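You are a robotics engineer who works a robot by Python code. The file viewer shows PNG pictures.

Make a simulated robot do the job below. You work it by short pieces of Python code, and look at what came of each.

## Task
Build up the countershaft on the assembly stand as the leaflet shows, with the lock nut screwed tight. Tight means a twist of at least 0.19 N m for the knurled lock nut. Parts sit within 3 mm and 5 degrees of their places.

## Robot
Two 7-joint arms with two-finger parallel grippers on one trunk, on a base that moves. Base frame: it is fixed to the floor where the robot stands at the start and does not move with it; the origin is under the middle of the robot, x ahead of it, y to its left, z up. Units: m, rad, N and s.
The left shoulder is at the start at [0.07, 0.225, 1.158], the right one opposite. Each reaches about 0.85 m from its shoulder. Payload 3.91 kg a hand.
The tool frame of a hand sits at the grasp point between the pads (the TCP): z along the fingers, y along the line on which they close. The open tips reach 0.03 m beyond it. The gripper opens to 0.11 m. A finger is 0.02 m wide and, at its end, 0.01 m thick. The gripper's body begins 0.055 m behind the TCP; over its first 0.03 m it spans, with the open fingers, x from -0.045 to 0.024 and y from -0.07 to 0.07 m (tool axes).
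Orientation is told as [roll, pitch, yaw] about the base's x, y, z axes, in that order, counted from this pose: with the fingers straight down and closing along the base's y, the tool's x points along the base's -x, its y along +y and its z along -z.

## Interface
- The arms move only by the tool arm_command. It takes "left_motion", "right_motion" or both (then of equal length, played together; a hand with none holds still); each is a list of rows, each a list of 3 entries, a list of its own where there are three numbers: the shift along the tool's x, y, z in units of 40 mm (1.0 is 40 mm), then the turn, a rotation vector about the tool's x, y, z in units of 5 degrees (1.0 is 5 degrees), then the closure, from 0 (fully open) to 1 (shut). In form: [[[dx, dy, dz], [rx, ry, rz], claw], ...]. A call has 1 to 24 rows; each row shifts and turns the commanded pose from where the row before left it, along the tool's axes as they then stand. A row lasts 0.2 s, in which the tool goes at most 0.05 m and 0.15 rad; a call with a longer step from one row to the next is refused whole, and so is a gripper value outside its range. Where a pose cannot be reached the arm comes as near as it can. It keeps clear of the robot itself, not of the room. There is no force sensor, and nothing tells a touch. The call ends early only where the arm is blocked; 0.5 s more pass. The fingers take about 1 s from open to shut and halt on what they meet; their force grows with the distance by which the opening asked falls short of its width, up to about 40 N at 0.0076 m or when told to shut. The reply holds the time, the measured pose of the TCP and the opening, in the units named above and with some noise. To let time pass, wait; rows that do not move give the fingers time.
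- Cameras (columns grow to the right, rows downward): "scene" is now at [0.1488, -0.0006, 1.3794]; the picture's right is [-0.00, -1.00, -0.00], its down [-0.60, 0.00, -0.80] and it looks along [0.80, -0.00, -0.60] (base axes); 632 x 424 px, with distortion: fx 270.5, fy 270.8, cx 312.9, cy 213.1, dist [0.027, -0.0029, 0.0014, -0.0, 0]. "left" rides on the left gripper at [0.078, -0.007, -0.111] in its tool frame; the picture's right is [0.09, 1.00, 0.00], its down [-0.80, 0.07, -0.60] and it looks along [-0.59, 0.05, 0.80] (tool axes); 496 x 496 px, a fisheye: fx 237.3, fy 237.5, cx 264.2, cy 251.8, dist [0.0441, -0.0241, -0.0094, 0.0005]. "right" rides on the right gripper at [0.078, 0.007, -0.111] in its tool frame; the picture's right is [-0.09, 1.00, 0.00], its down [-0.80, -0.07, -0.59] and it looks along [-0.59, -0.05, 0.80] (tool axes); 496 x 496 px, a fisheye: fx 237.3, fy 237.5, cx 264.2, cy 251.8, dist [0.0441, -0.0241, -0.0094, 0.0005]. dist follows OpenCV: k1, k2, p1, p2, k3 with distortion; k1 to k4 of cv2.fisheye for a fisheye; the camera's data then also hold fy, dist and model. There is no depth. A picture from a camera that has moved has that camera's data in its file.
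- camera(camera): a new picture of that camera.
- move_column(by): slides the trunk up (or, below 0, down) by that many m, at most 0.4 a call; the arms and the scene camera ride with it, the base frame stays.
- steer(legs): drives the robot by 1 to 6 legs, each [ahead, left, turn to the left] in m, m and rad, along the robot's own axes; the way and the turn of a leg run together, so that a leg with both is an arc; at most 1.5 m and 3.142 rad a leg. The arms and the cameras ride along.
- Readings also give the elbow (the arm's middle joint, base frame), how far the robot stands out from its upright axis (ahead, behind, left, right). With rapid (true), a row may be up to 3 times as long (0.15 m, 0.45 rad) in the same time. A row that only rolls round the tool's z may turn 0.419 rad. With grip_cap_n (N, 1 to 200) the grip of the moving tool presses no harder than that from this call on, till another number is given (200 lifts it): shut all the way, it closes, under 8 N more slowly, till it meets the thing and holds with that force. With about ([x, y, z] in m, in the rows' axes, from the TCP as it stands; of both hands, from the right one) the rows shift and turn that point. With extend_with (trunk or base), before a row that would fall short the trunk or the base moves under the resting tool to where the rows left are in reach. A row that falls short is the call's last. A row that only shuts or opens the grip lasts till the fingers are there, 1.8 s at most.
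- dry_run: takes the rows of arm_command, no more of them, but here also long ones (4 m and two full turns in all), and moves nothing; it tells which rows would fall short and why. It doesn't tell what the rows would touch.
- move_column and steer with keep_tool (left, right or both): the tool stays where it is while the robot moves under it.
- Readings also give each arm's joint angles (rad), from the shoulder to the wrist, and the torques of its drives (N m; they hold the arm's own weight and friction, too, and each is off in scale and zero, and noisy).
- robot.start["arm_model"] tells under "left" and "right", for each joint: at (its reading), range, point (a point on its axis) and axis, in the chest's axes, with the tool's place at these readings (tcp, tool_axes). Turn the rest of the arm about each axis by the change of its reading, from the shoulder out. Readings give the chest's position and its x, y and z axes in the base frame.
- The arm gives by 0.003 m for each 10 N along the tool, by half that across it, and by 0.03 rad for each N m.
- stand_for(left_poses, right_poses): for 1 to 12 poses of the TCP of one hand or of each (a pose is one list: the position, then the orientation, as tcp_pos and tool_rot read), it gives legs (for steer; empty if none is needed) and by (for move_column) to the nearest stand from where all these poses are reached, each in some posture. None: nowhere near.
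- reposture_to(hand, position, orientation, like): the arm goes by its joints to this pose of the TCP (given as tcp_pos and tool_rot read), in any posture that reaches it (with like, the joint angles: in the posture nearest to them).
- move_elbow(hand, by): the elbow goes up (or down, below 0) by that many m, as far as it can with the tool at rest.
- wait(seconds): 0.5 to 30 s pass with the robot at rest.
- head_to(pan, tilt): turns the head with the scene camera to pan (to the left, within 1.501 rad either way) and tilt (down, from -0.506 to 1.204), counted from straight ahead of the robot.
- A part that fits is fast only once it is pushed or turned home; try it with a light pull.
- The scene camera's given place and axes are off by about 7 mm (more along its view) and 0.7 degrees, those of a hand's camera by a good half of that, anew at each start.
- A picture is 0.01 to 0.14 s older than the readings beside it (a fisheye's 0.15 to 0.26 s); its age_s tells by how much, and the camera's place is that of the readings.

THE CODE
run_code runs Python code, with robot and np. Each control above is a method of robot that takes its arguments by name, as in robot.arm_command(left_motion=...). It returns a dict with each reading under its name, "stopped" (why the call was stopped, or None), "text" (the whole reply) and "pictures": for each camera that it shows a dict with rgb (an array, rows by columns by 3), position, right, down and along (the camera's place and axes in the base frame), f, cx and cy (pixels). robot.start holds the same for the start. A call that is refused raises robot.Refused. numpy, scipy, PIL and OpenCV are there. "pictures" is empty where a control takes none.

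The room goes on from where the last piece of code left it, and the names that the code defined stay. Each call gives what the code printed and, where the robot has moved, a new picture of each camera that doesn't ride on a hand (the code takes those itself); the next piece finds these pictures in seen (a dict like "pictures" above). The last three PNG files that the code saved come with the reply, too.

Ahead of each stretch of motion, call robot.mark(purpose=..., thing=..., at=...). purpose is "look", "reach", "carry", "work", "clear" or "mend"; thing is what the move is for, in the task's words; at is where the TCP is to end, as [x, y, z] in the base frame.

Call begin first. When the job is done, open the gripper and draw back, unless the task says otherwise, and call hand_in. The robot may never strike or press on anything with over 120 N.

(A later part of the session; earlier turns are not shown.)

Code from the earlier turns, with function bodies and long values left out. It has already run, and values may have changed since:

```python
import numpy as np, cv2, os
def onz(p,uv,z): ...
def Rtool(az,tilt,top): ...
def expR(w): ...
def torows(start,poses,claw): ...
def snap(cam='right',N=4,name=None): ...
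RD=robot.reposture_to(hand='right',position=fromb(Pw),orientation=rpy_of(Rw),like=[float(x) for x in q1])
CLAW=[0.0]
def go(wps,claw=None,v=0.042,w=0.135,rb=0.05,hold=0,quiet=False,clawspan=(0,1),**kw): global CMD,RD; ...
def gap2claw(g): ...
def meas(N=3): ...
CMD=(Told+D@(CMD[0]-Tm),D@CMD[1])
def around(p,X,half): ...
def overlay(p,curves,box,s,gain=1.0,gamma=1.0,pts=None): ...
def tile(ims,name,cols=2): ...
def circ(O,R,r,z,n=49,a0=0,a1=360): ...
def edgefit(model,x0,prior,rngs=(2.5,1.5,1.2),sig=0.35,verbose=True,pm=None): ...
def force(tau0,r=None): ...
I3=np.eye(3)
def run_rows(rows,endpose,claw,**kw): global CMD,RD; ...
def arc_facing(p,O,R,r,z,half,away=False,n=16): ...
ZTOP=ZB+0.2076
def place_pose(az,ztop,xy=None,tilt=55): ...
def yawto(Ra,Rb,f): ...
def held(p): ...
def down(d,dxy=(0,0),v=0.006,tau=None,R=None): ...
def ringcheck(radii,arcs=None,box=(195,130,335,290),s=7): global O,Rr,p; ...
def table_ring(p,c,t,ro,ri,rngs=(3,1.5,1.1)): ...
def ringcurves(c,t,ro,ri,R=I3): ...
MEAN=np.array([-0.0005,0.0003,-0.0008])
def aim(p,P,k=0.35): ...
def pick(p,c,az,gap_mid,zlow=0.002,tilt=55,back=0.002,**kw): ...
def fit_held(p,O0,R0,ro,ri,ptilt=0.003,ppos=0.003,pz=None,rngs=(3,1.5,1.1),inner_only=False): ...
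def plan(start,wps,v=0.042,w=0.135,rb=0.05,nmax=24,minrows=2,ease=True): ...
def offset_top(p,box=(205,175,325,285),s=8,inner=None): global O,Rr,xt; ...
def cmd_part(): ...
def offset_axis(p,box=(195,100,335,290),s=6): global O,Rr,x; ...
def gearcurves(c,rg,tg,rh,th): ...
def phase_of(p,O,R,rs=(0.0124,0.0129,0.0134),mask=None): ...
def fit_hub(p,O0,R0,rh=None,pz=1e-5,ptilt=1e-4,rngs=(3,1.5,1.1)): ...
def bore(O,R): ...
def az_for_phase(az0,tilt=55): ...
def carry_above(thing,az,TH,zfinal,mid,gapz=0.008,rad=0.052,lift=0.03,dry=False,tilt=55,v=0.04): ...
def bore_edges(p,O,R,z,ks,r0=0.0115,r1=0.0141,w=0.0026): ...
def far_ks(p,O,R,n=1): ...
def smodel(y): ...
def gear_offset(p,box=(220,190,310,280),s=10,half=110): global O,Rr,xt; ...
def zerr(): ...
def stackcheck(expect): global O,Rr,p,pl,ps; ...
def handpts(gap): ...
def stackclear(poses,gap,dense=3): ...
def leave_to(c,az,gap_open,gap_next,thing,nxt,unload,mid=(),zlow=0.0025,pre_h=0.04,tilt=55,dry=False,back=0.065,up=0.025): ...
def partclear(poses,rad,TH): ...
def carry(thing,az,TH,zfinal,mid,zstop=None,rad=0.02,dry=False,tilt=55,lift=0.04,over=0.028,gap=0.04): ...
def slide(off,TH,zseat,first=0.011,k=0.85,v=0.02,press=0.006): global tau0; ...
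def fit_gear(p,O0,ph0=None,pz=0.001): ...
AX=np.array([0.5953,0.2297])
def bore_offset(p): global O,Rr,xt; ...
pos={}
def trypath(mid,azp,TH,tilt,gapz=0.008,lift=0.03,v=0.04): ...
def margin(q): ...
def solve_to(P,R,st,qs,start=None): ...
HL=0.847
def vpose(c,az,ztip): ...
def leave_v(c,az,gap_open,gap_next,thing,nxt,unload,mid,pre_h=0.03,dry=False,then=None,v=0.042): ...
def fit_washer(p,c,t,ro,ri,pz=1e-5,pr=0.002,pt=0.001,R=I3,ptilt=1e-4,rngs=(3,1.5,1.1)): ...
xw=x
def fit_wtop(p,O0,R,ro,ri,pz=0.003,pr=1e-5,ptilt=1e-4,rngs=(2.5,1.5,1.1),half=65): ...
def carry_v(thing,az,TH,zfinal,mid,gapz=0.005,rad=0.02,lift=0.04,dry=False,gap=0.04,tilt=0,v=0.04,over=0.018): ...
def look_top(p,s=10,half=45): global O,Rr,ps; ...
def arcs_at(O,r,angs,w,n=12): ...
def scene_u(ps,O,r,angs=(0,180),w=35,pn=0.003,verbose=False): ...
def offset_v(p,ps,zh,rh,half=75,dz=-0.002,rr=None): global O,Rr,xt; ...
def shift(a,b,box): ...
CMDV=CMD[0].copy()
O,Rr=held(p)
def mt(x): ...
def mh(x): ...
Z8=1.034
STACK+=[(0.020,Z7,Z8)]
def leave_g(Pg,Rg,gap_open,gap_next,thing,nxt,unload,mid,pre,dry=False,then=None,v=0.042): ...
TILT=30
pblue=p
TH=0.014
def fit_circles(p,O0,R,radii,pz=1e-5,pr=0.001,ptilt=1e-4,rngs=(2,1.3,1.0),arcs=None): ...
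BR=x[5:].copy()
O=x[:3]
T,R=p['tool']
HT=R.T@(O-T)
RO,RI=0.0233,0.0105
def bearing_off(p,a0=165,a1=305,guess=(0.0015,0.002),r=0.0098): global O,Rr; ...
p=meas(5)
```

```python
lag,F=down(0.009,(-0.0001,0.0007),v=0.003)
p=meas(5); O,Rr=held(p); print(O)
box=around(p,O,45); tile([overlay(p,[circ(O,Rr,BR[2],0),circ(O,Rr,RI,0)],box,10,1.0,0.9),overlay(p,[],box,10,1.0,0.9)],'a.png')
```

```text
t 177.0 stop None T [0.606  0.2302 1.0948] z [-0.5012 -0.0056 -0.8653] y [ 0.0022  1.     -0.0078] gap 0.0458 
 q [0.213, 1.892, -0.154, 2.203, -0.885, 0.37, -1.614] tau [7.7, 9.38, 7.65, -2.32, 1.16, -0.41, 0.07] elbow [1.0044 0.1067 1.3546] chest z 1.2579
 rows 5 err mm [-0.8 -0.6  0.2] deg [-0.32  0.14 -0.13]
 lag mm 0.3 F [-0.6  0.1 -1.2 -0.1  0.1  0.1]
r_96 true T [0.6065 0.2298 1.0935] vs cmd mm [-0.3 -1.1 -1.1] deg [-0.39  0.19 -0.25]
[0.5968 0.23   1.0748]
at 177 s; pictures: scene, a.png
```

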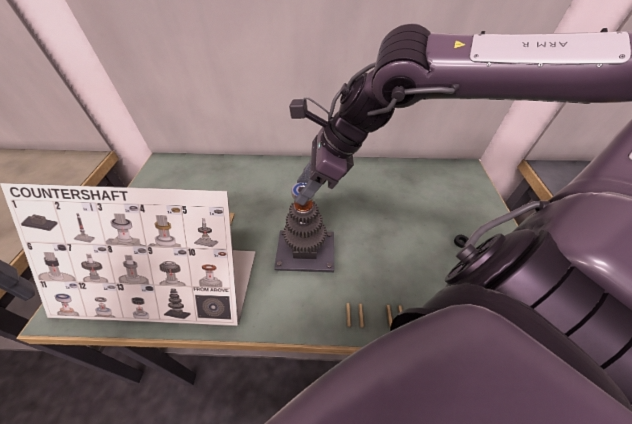

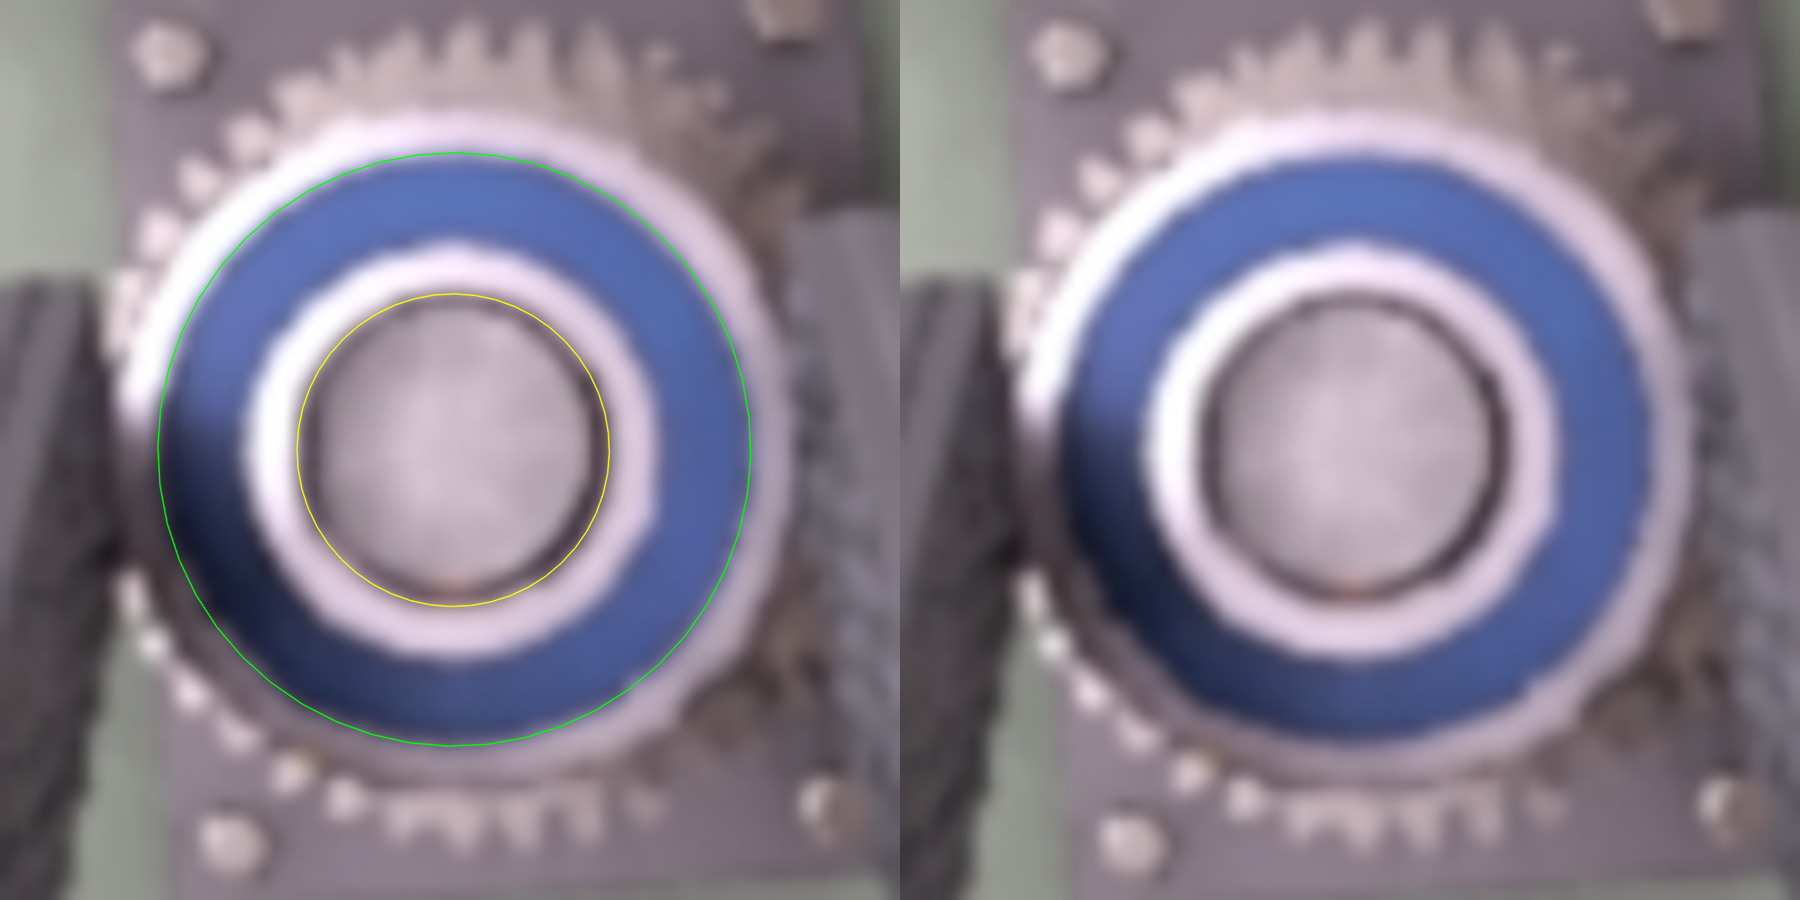

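```python
lag,F=down(0.022,v=0.008)
if zerr()<0.0035:
    tau0=np.array(RD['right_joint torques']); down(cmd_part()[2]-(Z8+TH-0.006),v=0.004,tau=tau0)
p=meas(4); O,Rr=held(p); print('part top',O,'expected',Z8+TH); ps=snap('scene',6); pl=snap('left',6)
x,sd=edgefit(lambda y:[(p,circ(np.r_[y[:2],y[2]],I3,0.0098,0,40,0,351))],np.r_[O[:2],ZTOP],[.002,.002,.01],rngs=(2,1.2)); print('top',x)
tile([overlay(p,[circ(O,Rr,BR[2],0),circ(x,I3,0.0098,0)],around(p,O,50),9,1.0,0.9),overlay(pl,[],(0,115,90,205),10,1.3,0.8),overlay(ps,[],(260,170,350,260),10,1.2,0.85)],'a.png')
```

```text
t 178.2 stop None T [0.6056 0.2299 1.073 ] z [-0.503  -0.0046 -0.8643] y [ 0.0027  1.     -0.0069] gap 0.0458 
 q [0.187, 1.868, -0.192, 2.206, -0.855, 0.316, -1.641] tau [8.59, 9.1, 7.15, -1.22, 1.19, -0.28, 0.01] elbow [1.0047 0.109  1.343 ] chest z 1.2579
 rows 4 err mm [-1.2 -0.9  0.4] deg [-0.27  0.25 -0.16]
 lag mm 0.2 F [-0.6  2.7  0.  -0.3 -0.2  0.1]
t 179.2 stop None T [0.607  0.2292 1.0669] z [-0.5047 -0.0006 -0.8633] y [ 0.0032  1.     -0.0026] gap 0.0458 
 q [0.166, 1.857, -0.194, 2.201, -0.845, 0.3, -1.653] tau [4.13, 8.74, 3.27, -0.53, -0.13, -0.39, 0.02] elbow [1.0033 0.1128 1.3409] chest z 1.2587
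 rows 4 err mm [ 0.2 -1.7  6.2] deg [-0.02  0.37 -0.19]
 lag mm 5.8 F [ 0.4 -1.  11.5  0.1 -0.  -0.1]
r_97 true T [0.6064 0.2294 1.0662] vs cmd mm [-0.4 -1.4  5.5] deg [-0.13  0.41 -0.18]
part top [0.5966 0.2298 1.0475] expected 1.048
res -0.02/0.38(33)
top [0.5964 0.2295 1.0748]
at 179 s; pictures: scene, a.png
```

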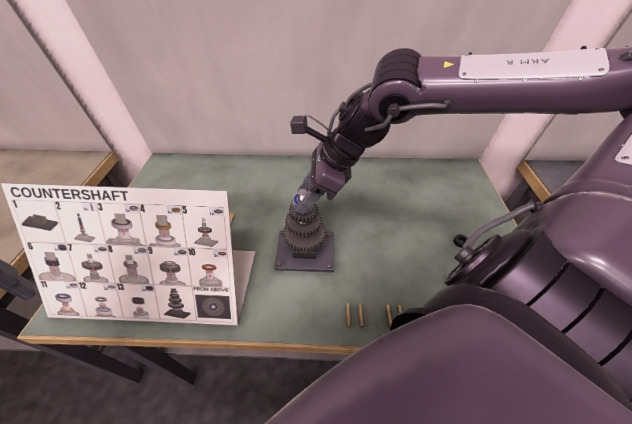

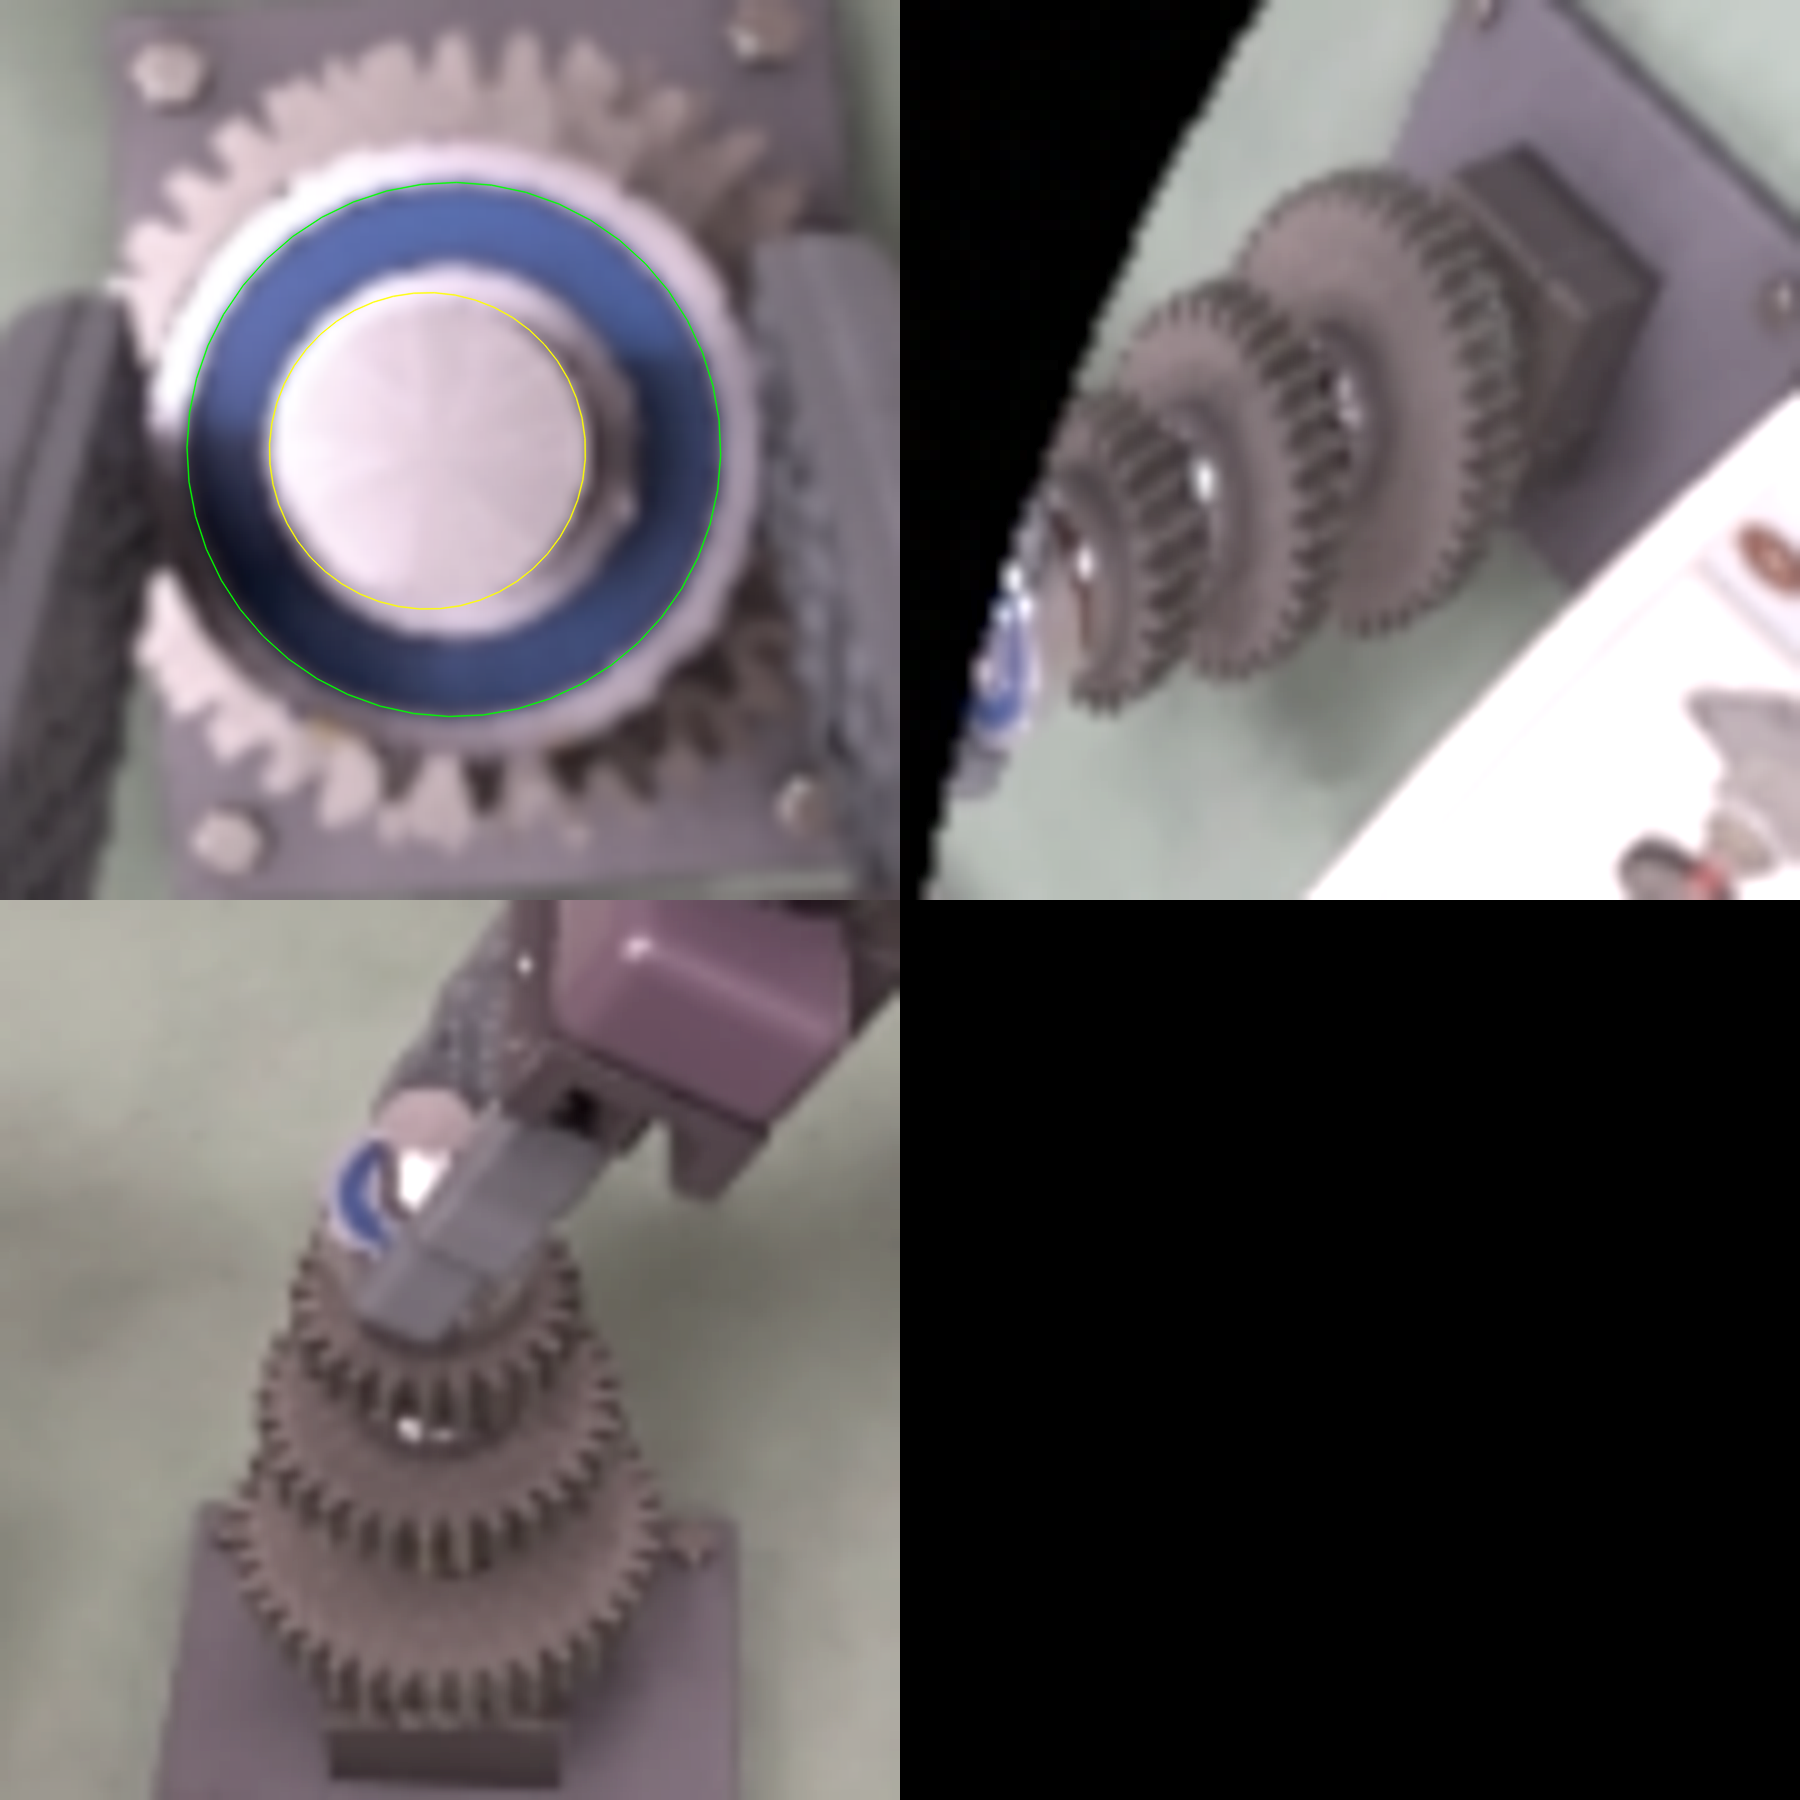

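```python
Z9=1.0478; STACK+=[(0.0235,Z8,Z9)]
k=1/1.9476
w1=np.array(onz(pblue,np.array([222.5,303.5])*k-0.25,HL+0.003)).ravel(); n1=np.array(onz(pblue,np.array([447,254])*k-0.25,HL+0.011)).ravel(); print(w1,n1,pos['washer'],pos['nut'])
c=(w1+pos['washer'])/2; az=65
Pg,Rg=vpose(c,az,HL); Rp=Rtool(90,0,1)
then=[(Pg+[0,0,0.04],Rg),(np.array([0.80,0.21,1.03]),yawto(Rg,Rp,.6)),(np.array([0.68,0.23,1.125]),Rp),(np.r_[AX,1.125],Rp),(np.r_[AX,1.07],Rp)]
p=leave_g(Pg,Rg,0.062,0.056,'blue bearing','steel washer',0.006,[(CMD[0]+[0.06,0,0.022],0.05),((0.84,0.19,1.02),0.6)],Pg+[0,0,0.03],then=then)
if p is not None:
    cc=np.r_[c[:2],HL]; ps=snap('scene',6)
    tile([overlay(p,[],(0,0,496,496),1,1.1,0.9),overlay(p,ringcurves(cc,0.003,0.0185,0.0105),around(p,cc,45),10,1.1,0.9),overlay(ps,[],(270,175,340,245),12,1.2,0.85)],'a.png')
```

```text
[0.9596 0.1572 0.85  ] [1.0151 0.2722 0.858 ] [0.9595 0.1596 0.851 ] [1.018  0.2696 0.862 ]
rows 11 ik err 0.0000 clear [0.1613 0.0593 0.17  ] stack mm [  7  14  46  78 112 145] end q [ 0.5244  2.1489 -1.556   2.136  -0.5388  0.0151 -1.9594]
every row is in reach
t 180.1 stop None T [0.6065 0.2283 1.0659] z [-0.4986 -0.0051 -0.8668] y [-0.0012  1.     -0.0052] gap 0.0619 
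 q [0.159, 1.857, -0.182, 2.201, -0.853, 0.302, -1.655] tau [7.97, 9.17, 7.01, -1.06, 0.98, -0.12, 0.08] elbow [1.0042 0.1117 1.3399] chest z 1.259
 rows 2 err mm [-0.3 -2.6 -0.8] deg [-0.17 -0.04  0.07]
t 183.2 stop None T [0.9604 0.1584 0.9067] z [ 0.0027 -0.0013 -1.    ] y [0.4221 0.9066 0.    ] gap 0.057 
 q [0.508, 2.26, -1.503, 2.196, -0.562, 0.073, -1.957] tau [0.13, 10.84, 3.55, -0.32, 0.06, -0.28, 0.1] elbow [1.0302 0.0148 1.4108] chest z 1.2581
 rows 11 err mm [ 0.9  0.  -0.3] deg [-0.07 -0.16  0.03]
r_100 true T [0.9592 0.1607 0.9056] vs cmd mm [-0.4  2.3 -1.4] deg [-0.17 -0.16  0.07]
at 183 s; pictures: scene, a.png
```

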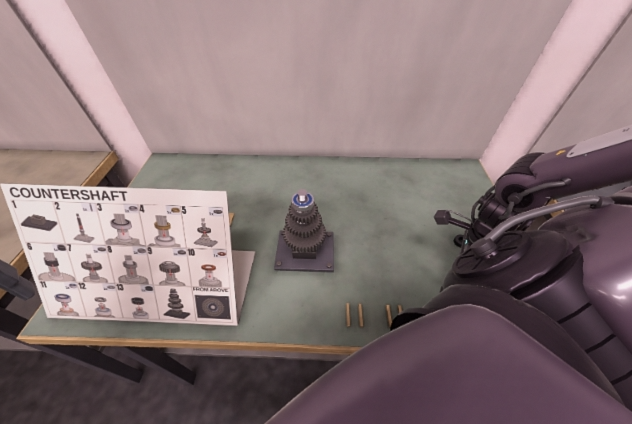

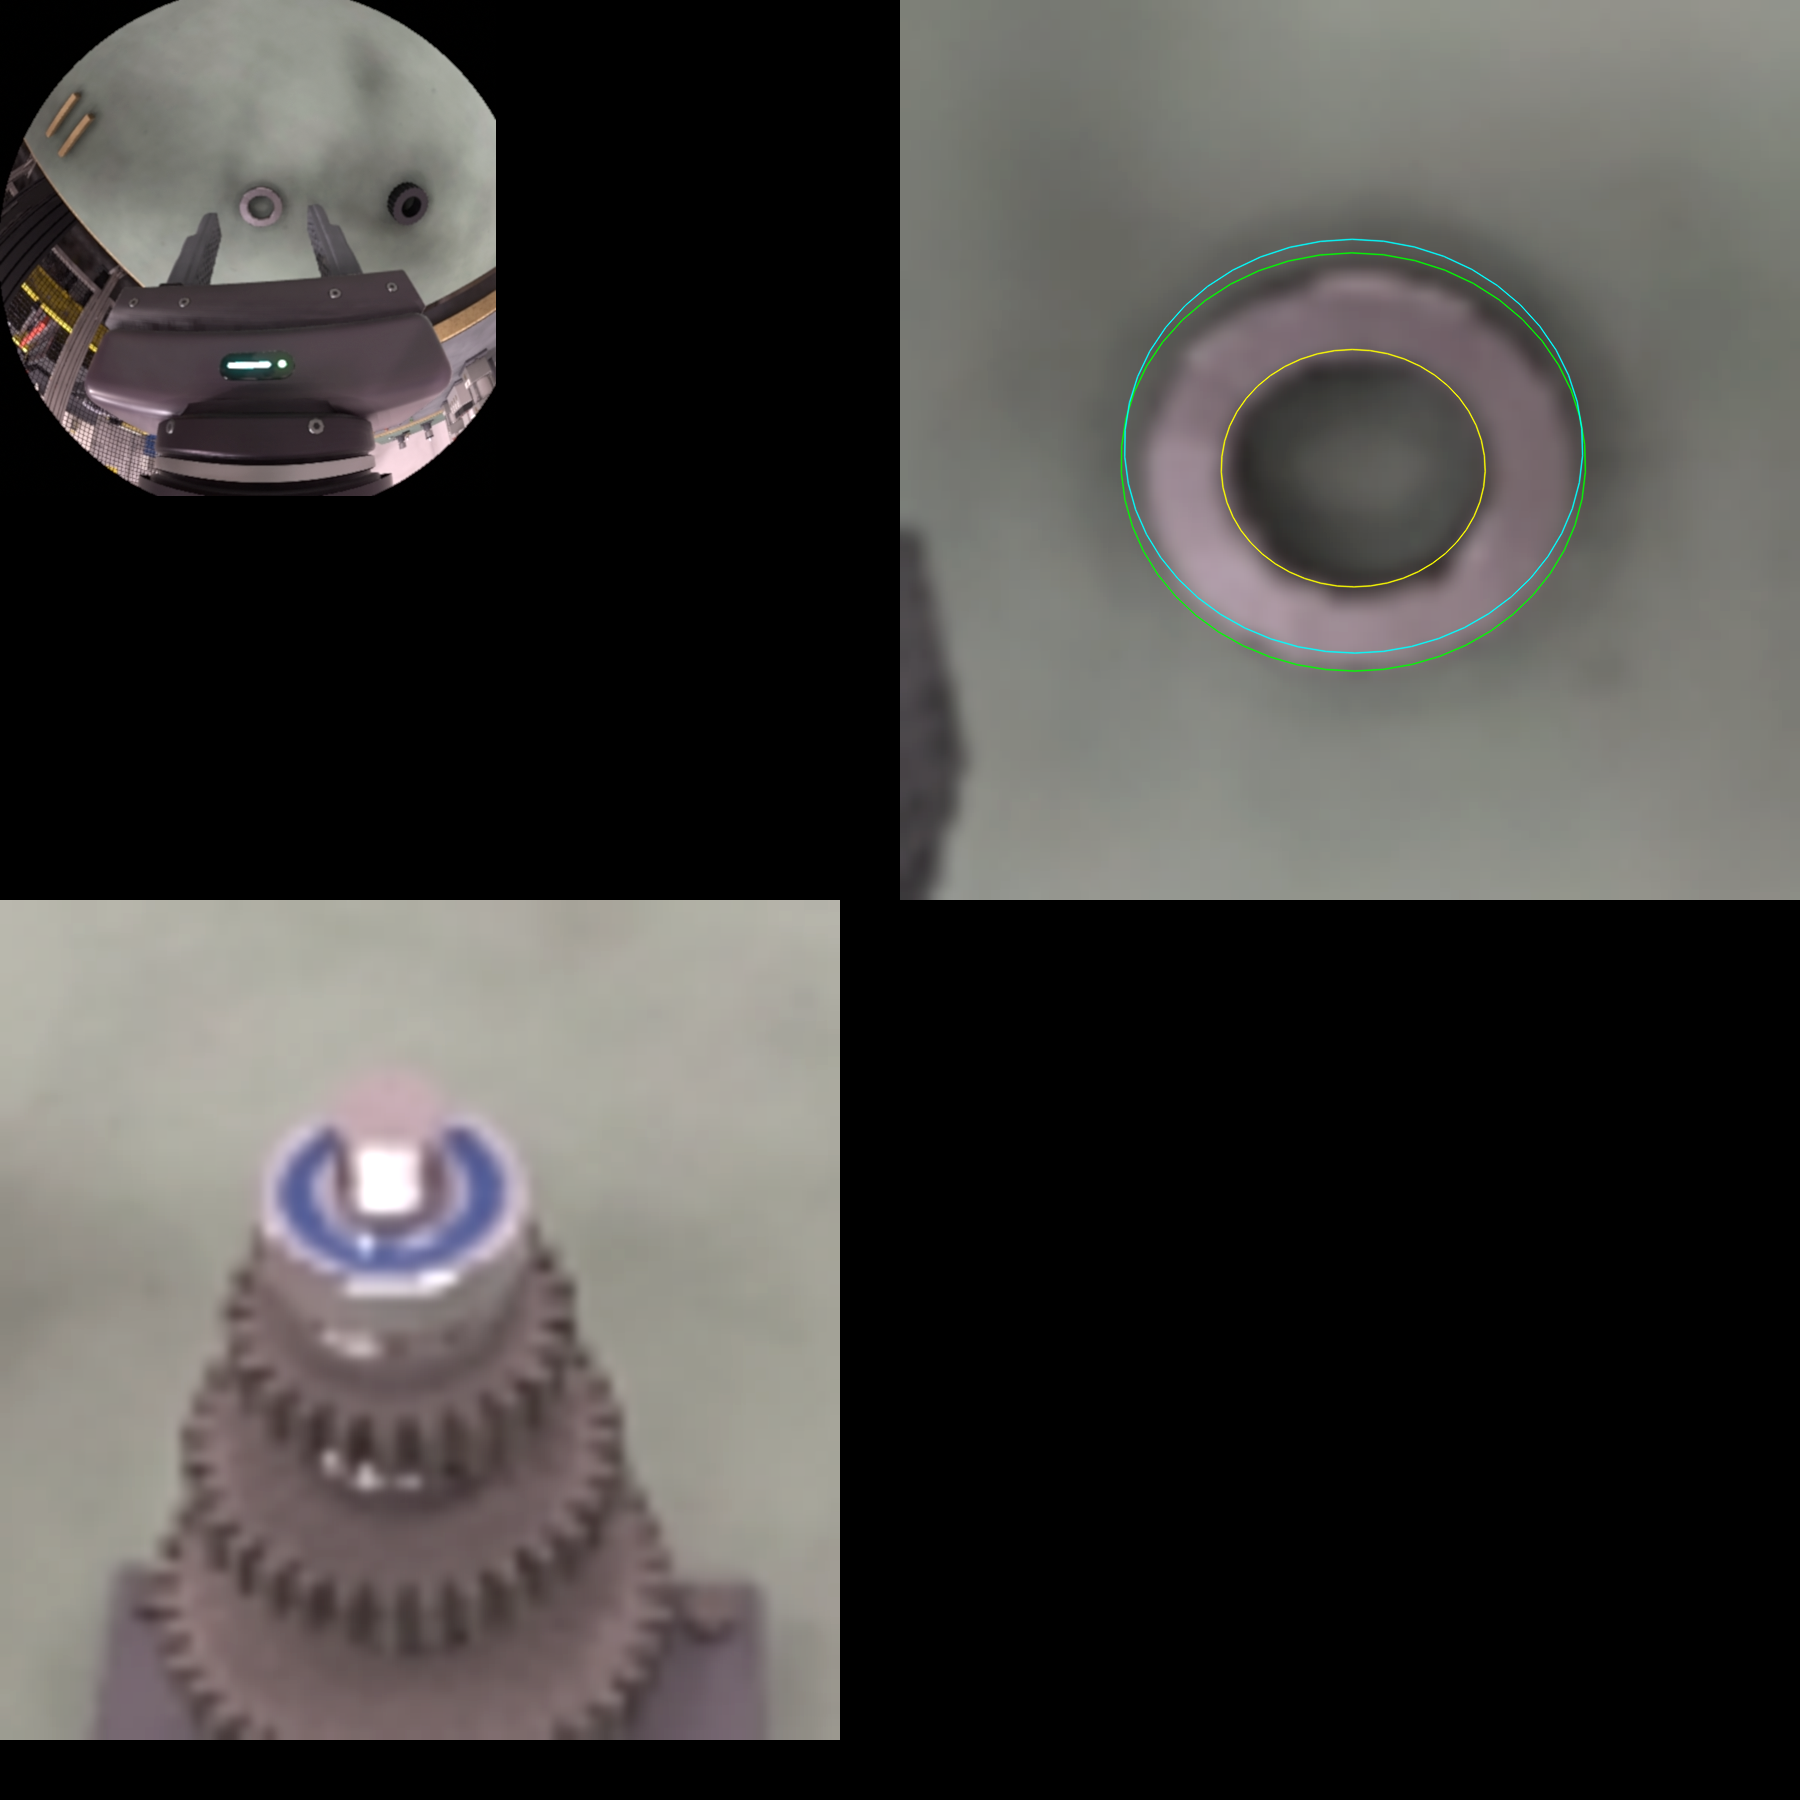

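```python
pw1=p
b=around(p,cc,45); g=np.array(onz(p,np.array([b[0]+(1362-900)/10-.5,b[1]+478/10-.5]),HL+0.0035)).ravel()
def fit_wtop(p,O0,R,ro,ri,pz=0.003,pr=1e-5,ptilt=1e-4,rngs=(2.5,1.5,1.1),half=65):
    global xw
    def model(x):
        O=x[:3]; Q=expR([x[5],x[6],0])@R
        return [(p,arc_facing(p,O,Q,x[3],0,half,True,24)),(p,arc_facing(p,O,Q,x[4],0,85,False,20)),(p,arc_facing(p,O,Q,x[4],0,85,True,20)),(p,arc_facing(p,O,Q,x[3],0,55,False,16))]
    x,sd=edgefit(model,np.r_[O0,ro,ri,0,0],[.003,.003,pz,pr,pr,ptilt,ptilt],rngs=rngs); print(x); xw=x; return x[:3],expR([x[5],x[6],0])@R,[e[1] for e in model(x)]
O,Rr,cv1=fit_wtop(p,g,I3,0.017,0.0105,pz=1e-5,pr=0.001,half=110); RO,RI=xw[3:5]; im1=overlay(p,cv1,b,10,1.3,0.9)
Pg,Rg=vpose(O,az,HL+0.0035); Pc=aim(p,Pg,k=0.5); print(Pg,Pc)
tau0=np.array(RD['right_joint torques'])
go([(Pc+[0,0,0.008],Rg),(Pc,Rg,0.004)],claw=gap2claw(0.046),v=0.012); print(force(tau0))
p=meas(4); O,Rr,cv=fit_wtop(p,O,I3,RO,RI,half=110); print('tip z',p['tool'][0][2]-0.03,'centre in tool',p['tool'][1].T@(O-p['tool'][0]))
tile([im1,overlay(p,cv,around(p,O,60),8,1.3,0.9)],'a.png')
```

```text
res -0.01/0.17(24) 0.04/0.18(20) -0.04/0.21(20) 0.03/0.34(16)
[ 0.9602  0.1586  0.8505  0.0169  0.0107 -0.     -0.    ]
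[0.9602 0.1586 0.8805] [0.9606 0.1573 0.8816]
t 186.1 stop None T [0.9602 0.1571 0.8811] z [ 0.0013  0.0005 -1.    ] y [0.4221 0.9066 0.001 ] gap 0.046 
 q [0.497, 2.182, -1.548, 2.161, -0.513, 0.021, -1.96] tau [0.61, 10.58, 3.06, -0.13, 0.1, -0.22, 0.05] elbow [1.0371 0.0319 1.3972] chest z 1.2581
 rows 5 err mm [-0.4 -0.2 -0.5] deg [ 0.03 -0.08  0.03]
[-0.1913  0.5394  1.2824 -0.1133 -0.1314 -0.0408]
r_102 true T [0.9589 0.1587 0.8815] vs cmd mm [-1.7  1.4 -0.1] deg [ 0.05 -0.08 -0.01]
res -0.02/0.15(24) -0.09/0.13(20) -0.01/0.33(20) 0.12/0.20(16)
[ 0.9606  0.1586  0.8534  0.0169  0.0106 -0.     -0.    ]
tip z 0.8514657846884912 centre in tool [-0.0015  0.0006  0.0281]
at 186 s; pictures: scene, a.png
```

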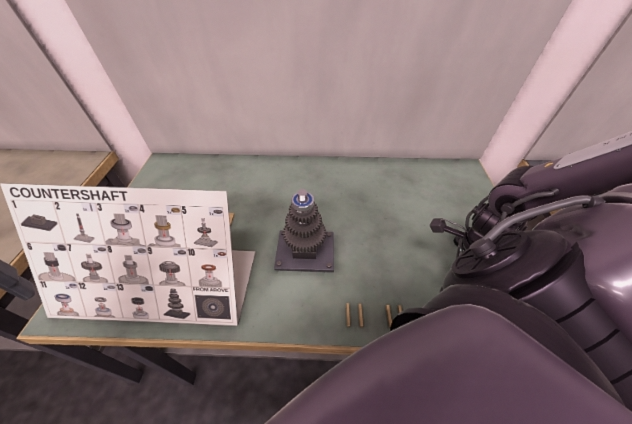

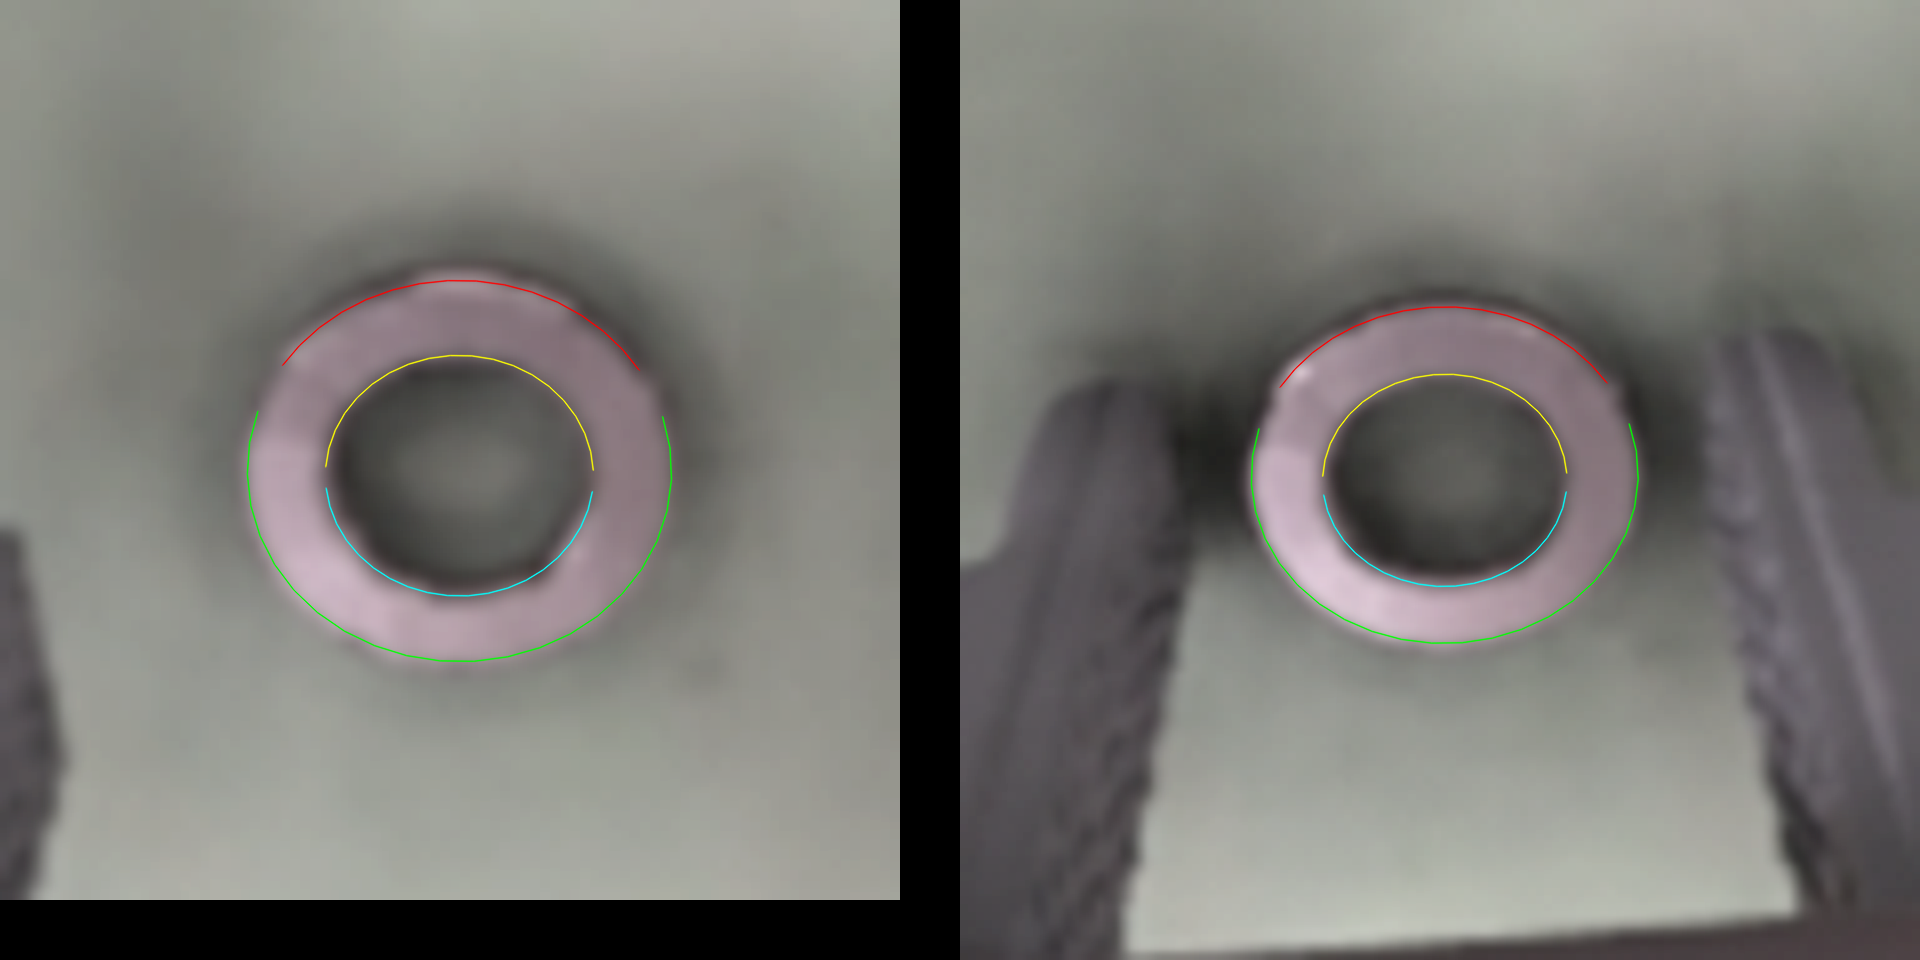

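```python
tau0=np.array(RD['right_joint torques'])
e=(CMD[0]+[0.0013,0.0,-0.003],CMD[1]); poses=plan(CMD,[e],v=0.003)
run_rows(torows(CMD,poses,CLAW[0])+[[[0,0,0],[0,0,0],1.0]],e,1.0); print('F',np.round(force(tau0),1))
p=meas(4); O,Rr,cv=fit_wtop(p,O,I3,RO,RI); print('tip z',p['tool'][0][2]-0.03,'centre in tool',p['tool'][1].T@(O-p['tool'][0]))
tile([overlay(p,cv,around(p,O,60),8,1.2,0.85),overlay(p,[],around(p,O,60),8,1.2,0.85)],'a.png')
```

```text
t 188.0 stop None T [0.9607 0.1558 0.881 ] z [-0.0034 -0.005  -1.    ] y [ 0.4239  0.9057 -0.006 ] gap 0.0326 
 q [0.496, 2.178, -1.553, 2.15, -0.506, 0.033, -1.963] tau [0.01, 9.35, 2.18, -0.02, 0.12, -0.34, 0.06] elbow [1.0371 0.0319 1.3972] chest z 1.2584
 rows 4 err mm [-1.2 -1.5  2.4] deg [-0.29  0.2  -0.08]
F [-0.3  0.3  5.8 -0.1  0.   0. ]
r_103 true T [0.9603 0.1578 0.8803] vs cmd mm [-1.6  0.5  1.7] deg [-0.2   0.17 -0.07]
res -0.00/0.17(24) -0.21/0.33(20) -0.03/0.32(20) 0.13/0.37(16)
[ 0.9605  0.1581  0.8538  0.0169  0.0106 -0.     -0.    ]
tip z 0.8503315831214895 centre in tool [-0.0001  0.0005  0.0265]
at 188 s; pictures: scene, a.png
```

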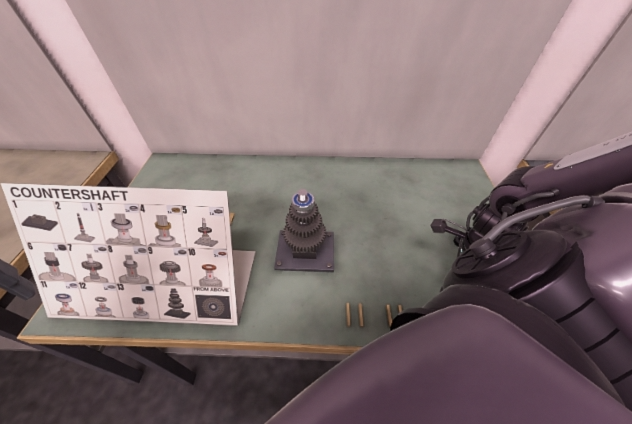

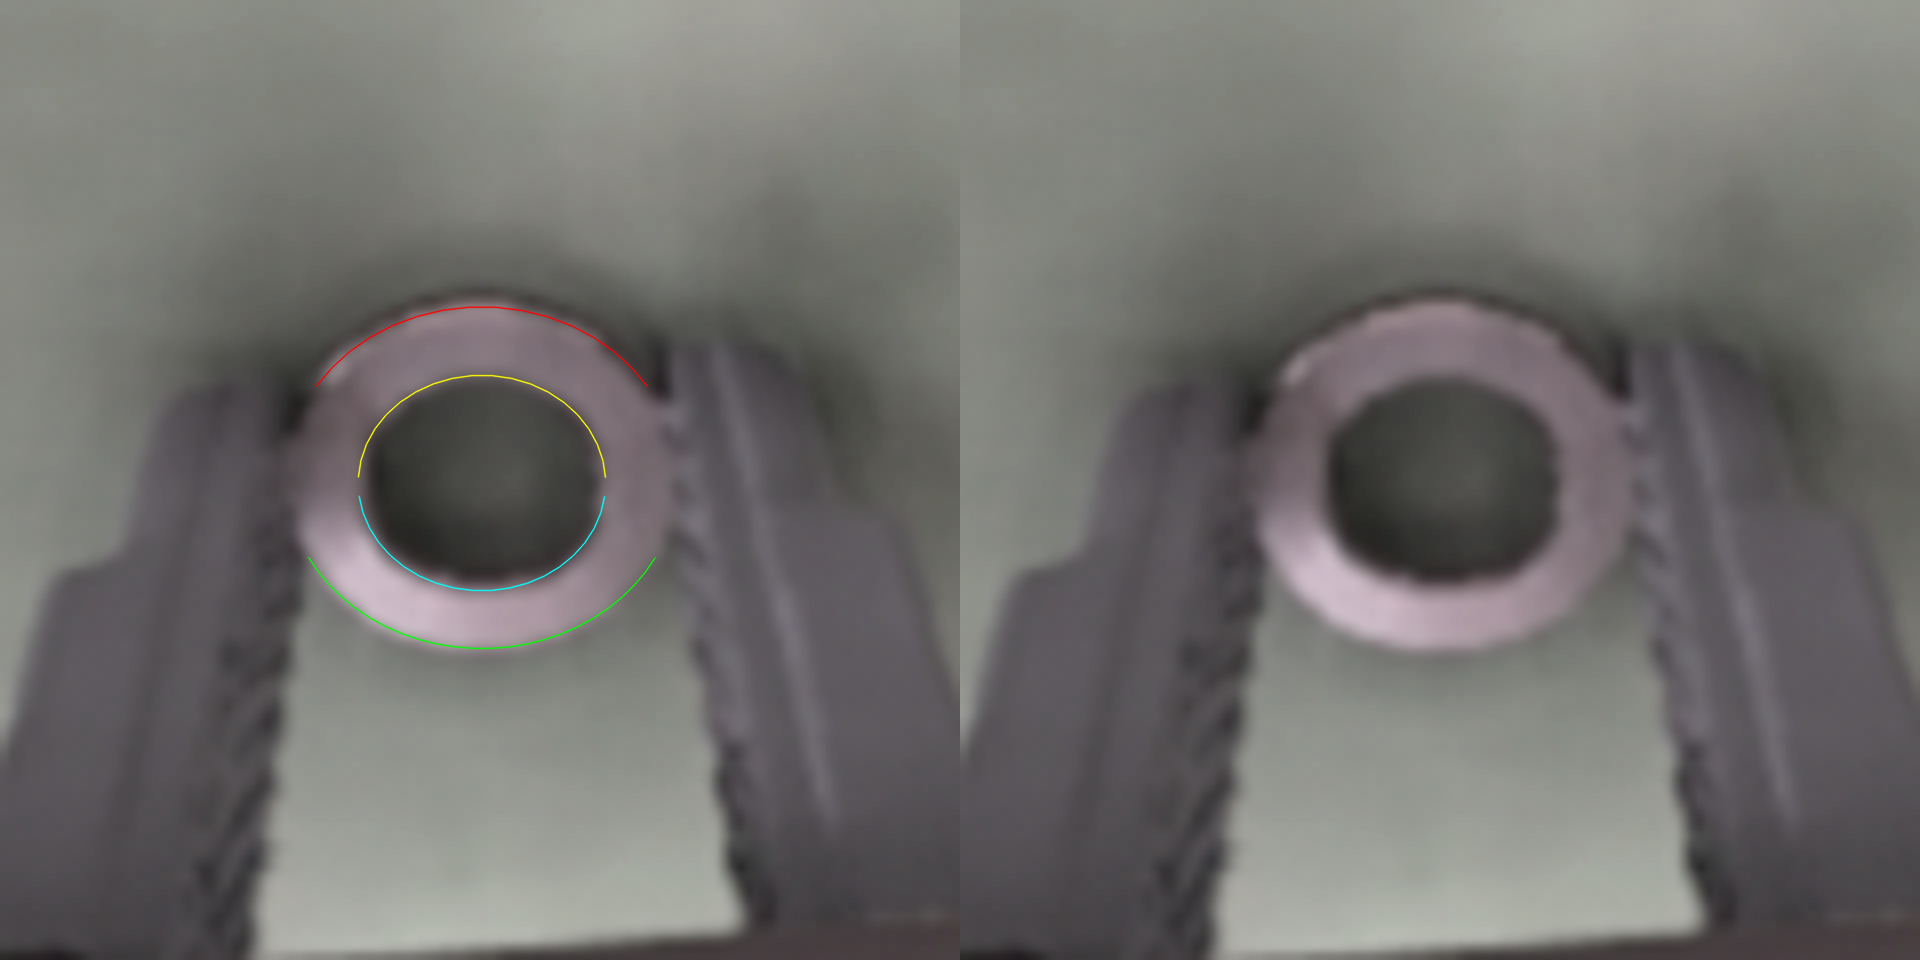

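```python
T,R=p['tool']; HT=R.T@(O-T); HR=R.T@I3; TH=0.004; print(HT,MEAN,CMDV)
AX0=AX.copy()
Pe=place_pose(90,1.076,tilt=0)[0]-MEAN; bias=np.array([0.5979,0.2302])-Pe[:2]; print(Pe,bias)
MEAN0=MEAN.copy(); MEAN=MEAN-np.r_[bias,0]
def partclear(poses,rad,TH):
    out=[]
    for (Ta,Ra),(Tb,Rb) in zip(poses[:-1],poses[1:]):
        m=9
        for f in(1/3,2/3,1):
            c=Ta+(Tb-Ta)*f+yawto(Ra,Rb,f)@HT; d=np.linalg.norm(c[:2]-AX)
            if d<0.0055: continue
            for rr,z0,z1 in STACK:
                dz=max(z0-c[2],c[2]-TH-z1); dr=d-rr-rad; m=min(m,np.hypot(dz,dr) if dz>0 and dr>0 else max(dz,dr))
        out.append(min(m,0.99))
    return np.round(np.array(out)*1e3).astype(int)
p=carry_v('steel washer',90,TH,Z9+TH,[((0.82,0.205,1.03),0.6),((0.68,0.229,1.122),1.0)],gapz=0.004,rad=0.017,gap=0.034,lift=0.035)
MEAN=MEAN0
if p is not None: look_top(p)
```

```text
[-0.0001  0.0005  0.0265] [-0.0005  0.0003 -0.0008] [0.5994 0.2312 1.0939]
[0.5957 0.229  1.1033] [0.0022 0.0012]
rows 16 ik err 2.121188086079273e-08 clear [0.1059 0.0701 0.1914] end q [-0.4522  2.3989  0.445   1.9844 -1.0858  0.592  -1.4563] 
 hand [225 216 193 170 147 131 118 114 101  75  55  33  23  19  12  10] 
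 part [308 286 254 223 195 171 143 119  93  67  47  26  22  18 990 990]
every row is in reach
t 191.6 stop None T [0.5968 0.2285 1.1022] z [-0.004 -0.009 -1.   ] y [-0.0053  0.9999 -0.009 ] gap 0.0326 
 q [-0.45, 2.358, 0.48, 2.005, -1.131, 0.574, -1.464] tau [11.93, 5.56, 5.52, -3.21, 0.17, -0.3, 0.09] elbow [0.8717 0.133  1.4488] chest z 1.2582
 rows 16 err mm [-1.1 -1.7 -1.2] deg [-0.26  0.15  0.3 ]
r_104 true T [0.5965 0.2294 1.1023] vs cmd mm [-1.4 -0.8 -1.1] deg [-0.32  0.18  0.15]
part [0.5965 0.2296 1.0758] [0.0032 0.0056 1.    ]
at 192 s; pictures: scene, a.png
```

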